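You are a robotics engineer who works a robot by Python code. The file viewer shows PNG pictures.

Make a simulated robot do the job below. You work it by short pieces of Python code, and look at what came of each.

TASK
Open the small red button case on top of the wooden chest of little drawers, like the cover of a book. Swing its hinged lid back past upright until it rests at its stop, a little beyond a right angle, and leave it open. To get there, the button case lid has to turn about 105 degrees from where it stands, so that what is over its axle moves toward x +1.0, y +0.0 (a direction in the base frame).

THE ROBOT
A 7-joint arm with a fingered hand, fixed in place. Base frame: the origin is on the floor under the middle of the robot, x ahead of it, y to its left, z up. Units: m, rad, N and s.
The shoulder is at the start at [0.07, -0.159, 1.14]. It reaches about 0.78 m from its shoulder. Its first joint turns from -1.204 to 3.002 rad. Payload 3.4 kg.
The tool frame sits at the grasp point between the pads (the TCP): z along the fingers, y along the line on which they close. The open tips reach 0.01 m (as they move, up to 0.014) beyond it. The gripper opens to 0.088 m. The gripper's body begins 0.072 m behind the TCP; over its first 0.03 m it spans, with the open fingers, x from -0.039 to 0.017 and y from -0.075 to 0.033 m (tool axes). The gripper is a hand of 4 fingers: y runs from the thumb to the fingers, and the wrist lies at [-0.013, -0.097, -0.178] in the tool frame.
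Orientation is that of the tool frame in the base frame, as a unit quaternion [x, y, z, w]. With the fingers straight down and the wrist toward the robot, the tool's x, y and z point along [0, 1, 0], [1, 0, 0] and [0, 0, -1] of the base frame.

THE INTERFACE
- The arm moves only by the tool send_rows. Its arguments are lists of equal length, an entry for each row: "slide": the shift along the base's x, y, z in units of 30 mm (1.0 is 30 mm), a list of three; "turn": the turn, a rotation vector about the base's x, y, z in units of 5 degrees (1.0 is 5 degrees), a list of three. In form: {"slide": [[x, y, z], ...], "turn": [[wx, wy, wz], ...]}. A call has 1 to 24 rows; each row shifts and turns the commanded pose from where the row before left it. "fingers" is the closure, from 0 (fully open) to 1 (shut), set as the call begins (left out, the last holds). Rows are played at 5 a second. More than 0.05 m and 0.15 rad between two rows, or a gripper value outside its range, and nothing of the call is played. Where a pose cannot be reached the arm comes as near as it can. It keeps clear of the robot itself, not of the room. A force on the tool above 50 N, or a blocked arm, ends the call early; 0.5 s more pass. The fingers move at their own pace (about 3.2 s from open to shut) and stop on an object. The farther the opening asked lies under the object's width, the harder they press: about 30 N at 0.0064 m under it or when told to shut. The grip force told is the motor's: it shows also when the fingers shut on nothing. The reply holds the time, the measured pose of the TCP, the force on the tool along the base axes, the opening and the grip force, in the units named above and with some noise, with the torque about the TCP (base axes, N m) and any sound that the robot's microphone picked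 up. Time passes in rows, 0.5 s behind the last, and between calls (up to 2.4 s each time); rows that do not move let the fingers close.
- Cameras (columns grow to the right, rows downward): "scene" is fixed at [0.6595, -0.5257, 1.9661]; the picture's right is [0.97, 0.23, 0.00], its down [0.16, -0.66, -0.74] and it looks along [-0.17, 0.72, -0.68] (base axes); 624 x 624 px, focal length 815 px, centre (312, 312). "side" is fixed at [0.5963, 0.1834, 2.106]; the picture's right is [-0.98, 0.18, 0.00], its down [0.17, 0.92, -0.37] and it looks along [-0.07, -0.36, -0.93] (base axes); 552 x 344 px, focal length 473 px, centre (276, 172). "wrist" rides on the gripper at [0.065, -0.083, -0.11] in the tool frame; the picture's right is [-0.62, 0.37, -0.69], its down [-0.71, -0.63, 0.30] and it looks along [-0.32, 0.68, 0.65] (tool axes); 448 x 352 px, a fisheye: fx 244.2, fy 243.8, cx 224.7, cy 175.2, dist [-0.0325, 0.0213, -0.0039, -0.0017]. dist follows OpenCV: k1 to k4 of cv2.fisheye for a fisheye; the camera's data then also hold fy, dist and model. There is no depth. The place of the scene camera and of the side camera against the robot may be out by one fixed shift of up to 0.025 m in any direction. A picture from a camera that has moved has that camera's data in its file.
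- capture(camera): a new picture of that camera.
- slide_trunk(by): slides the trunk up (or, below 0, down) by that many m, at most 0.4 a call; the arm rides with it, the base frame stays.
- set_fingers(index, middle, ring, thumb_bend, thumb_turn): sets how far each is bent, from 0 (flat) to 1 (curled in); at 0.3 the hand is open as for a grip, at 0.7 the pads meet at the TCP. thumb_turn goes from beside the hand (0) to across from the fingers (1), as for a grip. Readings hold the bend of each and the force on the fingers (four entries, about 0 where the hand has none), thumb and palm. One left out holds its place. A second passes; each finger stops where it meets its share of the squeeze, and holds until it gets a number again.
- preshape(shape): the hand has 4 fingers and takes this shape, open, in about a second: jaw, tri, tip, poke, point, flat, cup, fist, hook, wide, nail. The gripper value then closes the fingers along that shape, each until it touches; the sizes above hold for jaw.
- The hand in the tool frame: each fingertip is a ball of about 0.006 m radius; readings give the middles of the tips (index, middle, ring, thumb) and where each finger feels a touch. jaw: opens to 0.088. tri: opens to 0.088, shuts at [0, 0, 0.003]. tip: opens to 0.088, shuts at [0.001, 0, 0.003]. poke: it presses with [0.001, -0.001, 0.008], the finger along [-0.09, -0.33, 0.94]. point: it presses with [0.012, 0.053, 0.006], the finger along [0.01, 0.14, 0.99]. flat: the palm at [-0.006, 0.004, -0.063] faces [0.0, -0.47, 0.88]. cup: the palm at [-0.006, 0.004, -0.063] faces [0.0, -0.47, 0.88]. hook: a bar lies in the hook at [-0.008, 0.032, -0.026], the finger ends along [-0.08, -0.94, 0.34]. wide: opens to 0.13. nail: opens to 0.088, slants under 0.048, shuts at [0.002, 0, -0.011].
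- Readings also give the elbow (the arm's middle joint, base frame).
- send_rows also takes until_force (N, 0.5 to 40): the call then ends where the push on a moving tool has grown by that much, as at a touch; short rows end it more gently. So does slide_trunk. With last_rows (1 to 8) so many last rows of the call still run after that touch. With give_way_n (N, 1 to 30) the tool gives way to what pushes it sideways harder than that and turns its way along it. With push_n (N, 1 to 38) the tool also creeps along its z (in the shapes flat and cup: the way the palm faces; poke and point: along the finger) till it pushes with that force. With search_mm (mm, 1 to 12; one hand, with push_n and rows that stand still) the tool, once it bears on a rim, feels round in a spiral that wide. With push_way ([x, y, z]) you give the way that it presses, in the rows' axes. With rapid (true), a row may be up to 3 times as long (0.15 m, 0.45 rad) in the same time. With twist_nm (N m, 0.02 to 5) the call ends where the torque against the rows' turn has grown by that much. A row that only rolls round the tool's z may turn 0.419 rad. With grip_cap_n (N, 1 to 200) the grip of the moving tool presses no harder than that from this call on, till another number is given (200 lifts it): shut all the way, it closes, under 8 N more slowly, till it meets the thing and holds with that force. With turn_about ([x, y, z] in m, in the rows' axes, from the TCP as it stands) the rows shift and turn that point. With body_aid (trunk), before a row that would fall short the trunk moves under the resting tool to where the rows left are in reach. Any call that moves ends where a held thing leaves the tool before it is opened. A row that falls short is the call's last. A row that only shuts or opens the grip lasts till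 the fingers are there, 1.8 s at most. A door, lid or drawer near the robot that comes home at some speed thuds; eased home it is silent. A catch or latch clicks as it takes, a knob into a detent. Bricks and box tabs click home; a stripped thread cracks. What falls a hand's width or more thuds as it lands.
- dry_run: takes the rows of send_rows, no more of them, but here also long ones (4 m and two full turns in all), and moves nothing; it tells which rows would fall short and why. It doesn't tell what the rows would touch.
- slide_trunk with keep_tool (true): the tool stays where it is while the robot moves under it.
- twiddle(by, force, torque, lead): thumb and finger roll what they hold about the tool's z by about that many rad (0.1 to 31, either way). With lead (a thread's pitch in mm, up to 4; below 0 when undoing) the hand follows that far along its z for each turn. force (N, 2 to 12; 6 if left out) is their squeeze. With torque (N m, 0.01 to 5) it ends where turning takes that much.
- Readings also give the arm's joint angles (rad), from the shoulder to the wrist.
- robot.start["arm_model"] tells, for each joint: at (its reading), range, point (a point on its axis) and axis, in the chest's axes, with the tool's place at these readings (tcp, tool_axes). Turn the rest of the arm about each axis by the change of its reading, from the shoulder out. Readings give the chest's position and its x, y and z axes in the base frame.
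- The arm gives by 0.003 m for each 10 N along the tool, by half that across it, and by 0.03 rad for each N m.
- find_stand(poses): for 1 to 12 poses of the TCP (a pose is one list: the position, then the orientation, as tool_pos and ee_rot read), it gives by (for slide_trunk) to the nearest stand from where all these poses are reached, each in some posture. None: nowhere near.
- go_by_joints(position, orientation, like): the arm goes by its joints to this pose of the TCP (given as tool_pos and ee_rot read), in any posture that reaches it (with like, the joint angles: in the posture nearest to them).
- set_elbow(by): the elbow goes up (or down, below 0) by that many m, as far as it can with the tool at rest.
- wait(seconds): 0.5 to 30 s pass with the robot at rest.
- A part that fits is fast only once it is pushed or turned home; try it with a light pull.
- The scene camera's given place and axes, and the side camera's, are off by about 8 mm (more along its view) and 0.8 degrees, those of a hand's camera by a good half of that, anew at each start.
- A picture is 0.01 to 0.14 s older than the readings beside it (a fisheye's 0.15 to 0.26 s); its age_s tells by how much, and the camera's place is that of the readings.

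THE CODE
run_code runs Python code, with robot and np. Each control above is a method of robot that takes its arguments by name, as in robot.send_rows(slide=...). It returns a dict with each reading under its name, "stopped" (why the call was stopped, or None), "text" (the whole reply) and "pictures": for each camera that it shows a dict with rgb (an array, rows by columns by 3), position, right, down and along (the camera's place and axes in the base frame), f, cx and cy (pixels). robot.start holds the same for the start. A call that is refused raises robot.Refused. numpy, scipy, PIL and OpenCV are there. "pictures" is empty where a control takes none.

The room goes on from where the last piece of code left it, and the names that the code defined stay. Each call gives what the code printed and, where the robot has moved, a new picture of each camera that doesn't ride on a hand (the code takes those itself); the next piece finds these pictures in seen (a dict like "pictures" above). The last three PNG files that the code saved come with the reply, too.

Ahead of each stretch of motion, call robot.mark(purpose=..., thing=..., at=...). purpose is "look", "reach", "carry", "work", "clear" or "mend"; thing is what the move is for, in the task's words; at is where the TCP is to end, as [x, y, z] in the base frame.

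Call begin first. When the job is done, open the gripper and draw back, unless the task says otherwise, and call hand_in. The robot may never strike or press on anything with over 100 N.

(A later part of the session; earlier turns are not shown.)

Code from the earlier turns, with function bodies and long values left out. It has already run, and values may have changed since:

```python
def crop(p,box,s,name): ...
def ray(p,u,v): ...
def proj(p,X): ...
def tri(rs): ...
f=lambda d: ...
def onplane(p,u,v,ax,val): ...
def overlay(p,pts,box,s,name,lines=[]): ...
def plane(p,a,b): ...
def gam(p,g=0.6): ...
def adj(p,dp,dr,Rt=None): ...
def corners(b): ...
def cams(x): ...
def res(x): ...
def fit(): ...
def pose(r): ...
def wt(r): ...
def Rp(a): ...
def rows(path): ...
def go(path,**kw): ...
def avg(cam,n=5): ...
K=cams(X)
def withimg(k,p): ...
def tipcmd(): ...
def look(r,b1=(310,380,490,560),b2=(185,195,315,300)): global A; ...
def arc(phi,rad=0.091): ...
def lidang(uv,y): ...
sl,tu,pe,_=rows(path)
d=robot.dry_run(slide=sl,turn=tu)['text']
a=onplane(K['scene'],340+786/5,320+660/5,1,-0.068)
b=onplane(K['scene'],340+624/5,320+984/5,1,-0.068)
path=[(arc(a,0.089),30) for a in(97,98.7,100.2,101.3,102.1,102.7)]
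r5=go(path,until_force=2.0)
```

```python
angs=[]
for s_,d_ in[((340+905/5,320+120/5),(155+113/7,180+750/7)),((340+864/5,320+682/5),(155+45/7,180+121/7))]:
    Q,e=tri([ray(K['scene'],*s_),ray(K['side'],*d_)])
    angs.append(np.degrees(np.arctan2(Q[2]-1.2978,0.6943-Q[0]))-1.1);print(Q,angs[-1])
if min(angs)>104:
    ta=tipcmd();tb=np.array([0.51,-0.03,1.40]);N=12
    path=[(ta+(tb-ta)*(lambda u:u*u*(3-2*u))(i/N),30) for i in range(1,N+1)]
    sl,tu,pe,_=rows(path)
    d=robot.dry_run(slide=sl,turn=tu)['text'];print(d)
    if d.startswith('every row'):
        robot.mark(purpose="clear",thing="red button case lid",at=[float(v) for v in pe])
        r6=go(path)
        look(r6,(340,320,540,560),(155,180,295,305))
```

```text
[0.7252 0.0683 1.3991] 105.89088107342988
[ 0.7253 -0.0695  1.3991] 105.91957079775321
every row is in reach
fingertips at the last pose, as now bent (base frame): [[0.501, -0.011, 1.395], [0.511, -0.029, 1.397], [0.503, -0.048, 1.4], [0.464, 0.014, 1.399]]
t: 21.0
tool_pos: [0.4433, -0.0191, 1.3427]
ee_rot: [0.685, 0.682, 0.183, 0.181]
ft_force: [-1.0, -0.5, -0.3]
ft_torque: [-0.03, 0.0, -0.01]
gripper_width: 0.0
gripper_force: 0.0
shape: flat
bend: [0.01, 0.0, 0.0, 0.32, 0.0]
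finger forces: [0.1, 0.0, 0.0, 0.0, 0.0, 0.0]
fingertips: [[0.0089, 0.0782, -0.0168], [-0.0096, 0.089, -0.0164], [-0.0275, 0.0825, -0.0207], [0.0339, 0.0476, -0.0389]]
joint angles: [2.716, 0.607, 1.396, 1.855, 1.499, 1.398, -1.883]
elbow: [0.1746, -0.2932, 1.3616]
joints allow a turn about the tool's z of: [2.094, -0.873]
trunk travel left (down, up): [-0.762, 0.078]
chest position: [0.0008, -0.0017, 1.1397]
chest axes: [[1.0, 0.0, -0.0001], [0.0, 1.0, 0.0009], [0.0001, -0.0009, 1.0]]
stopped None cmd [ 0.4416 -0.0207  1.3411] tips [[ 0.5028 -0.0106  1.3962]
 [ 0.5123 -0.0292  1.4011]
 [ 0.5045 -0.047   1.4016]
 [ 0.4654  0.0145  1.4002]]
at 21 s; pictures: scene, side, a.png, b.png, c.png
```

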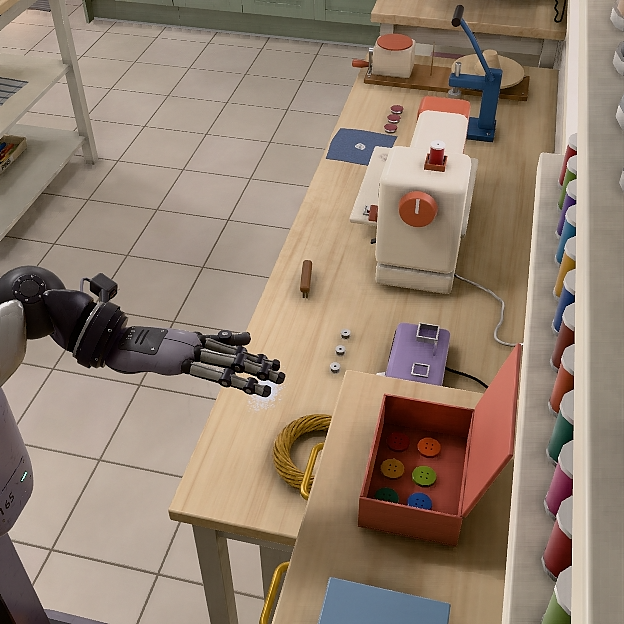

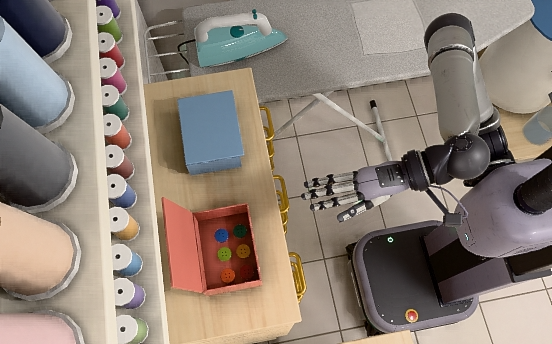

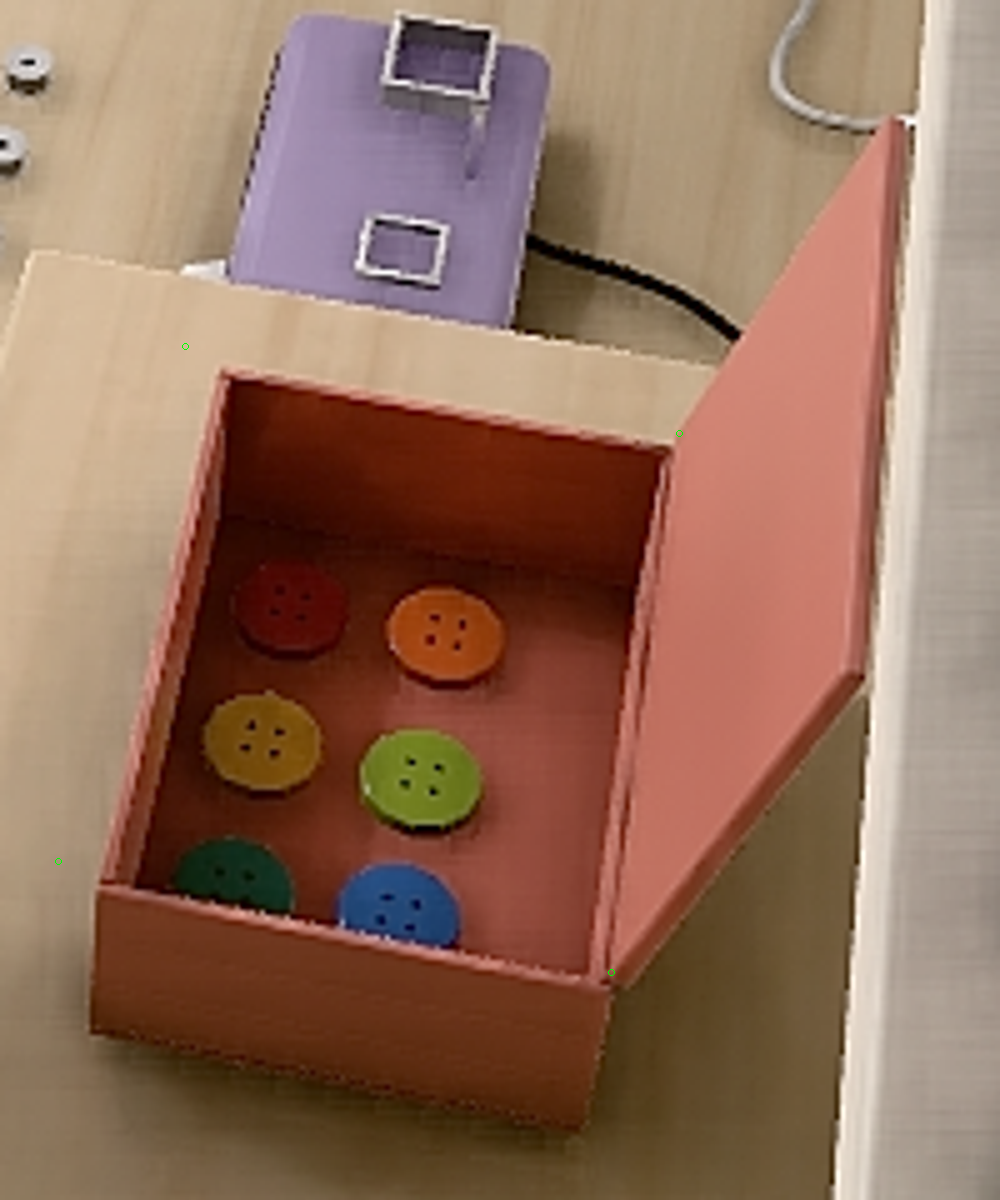

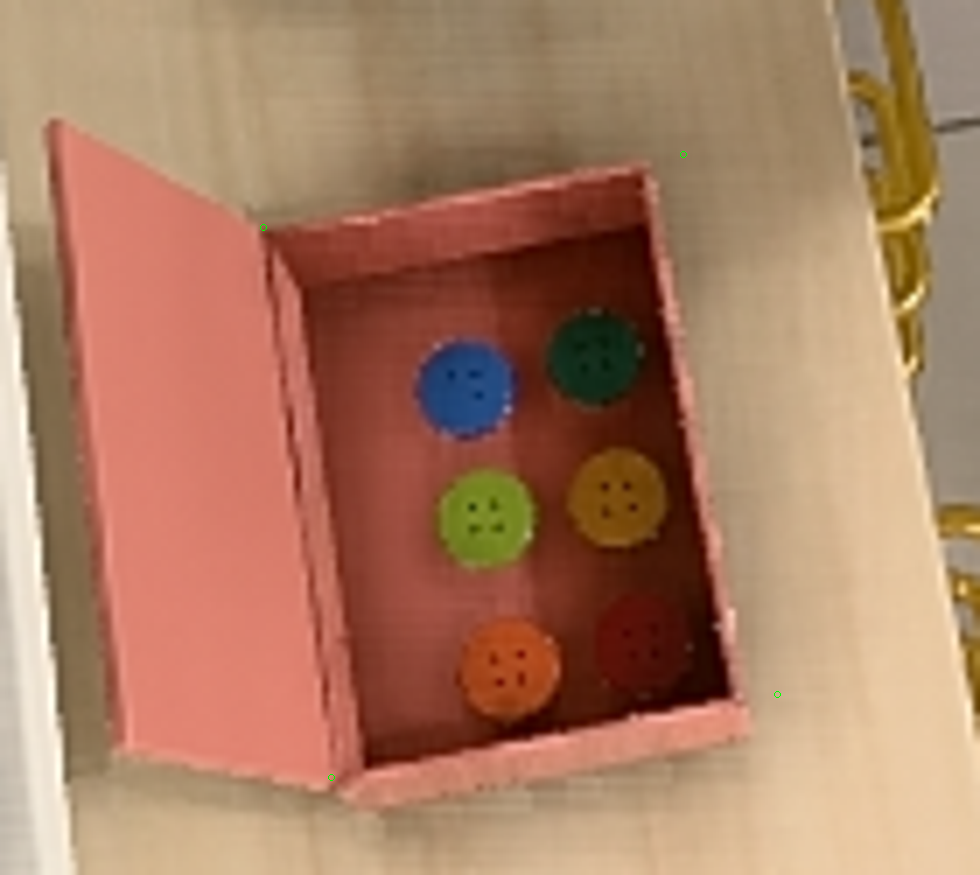

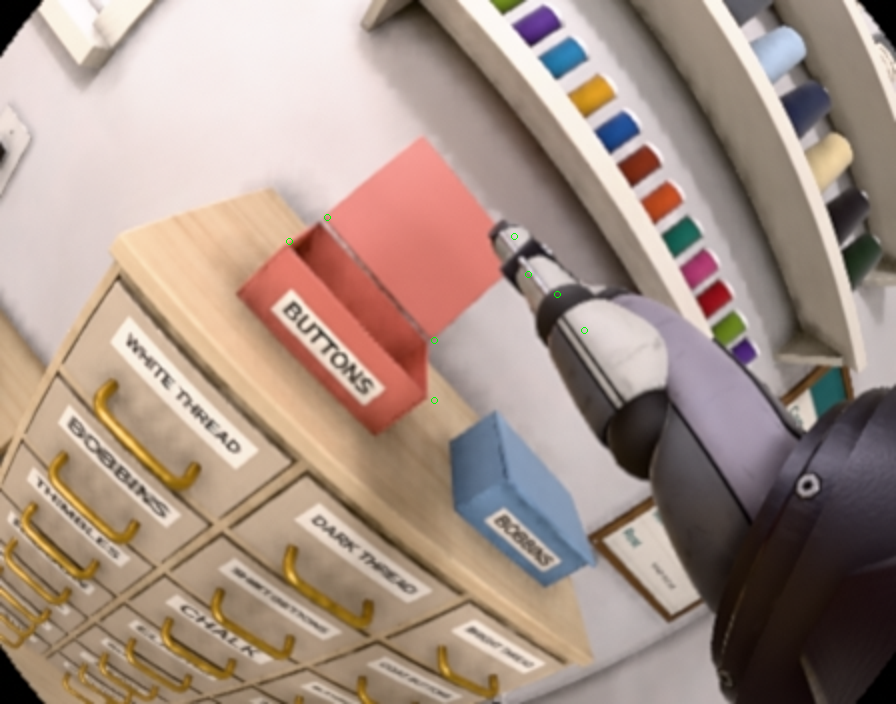

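Request:
hand_in()

```text
Handed in.
```

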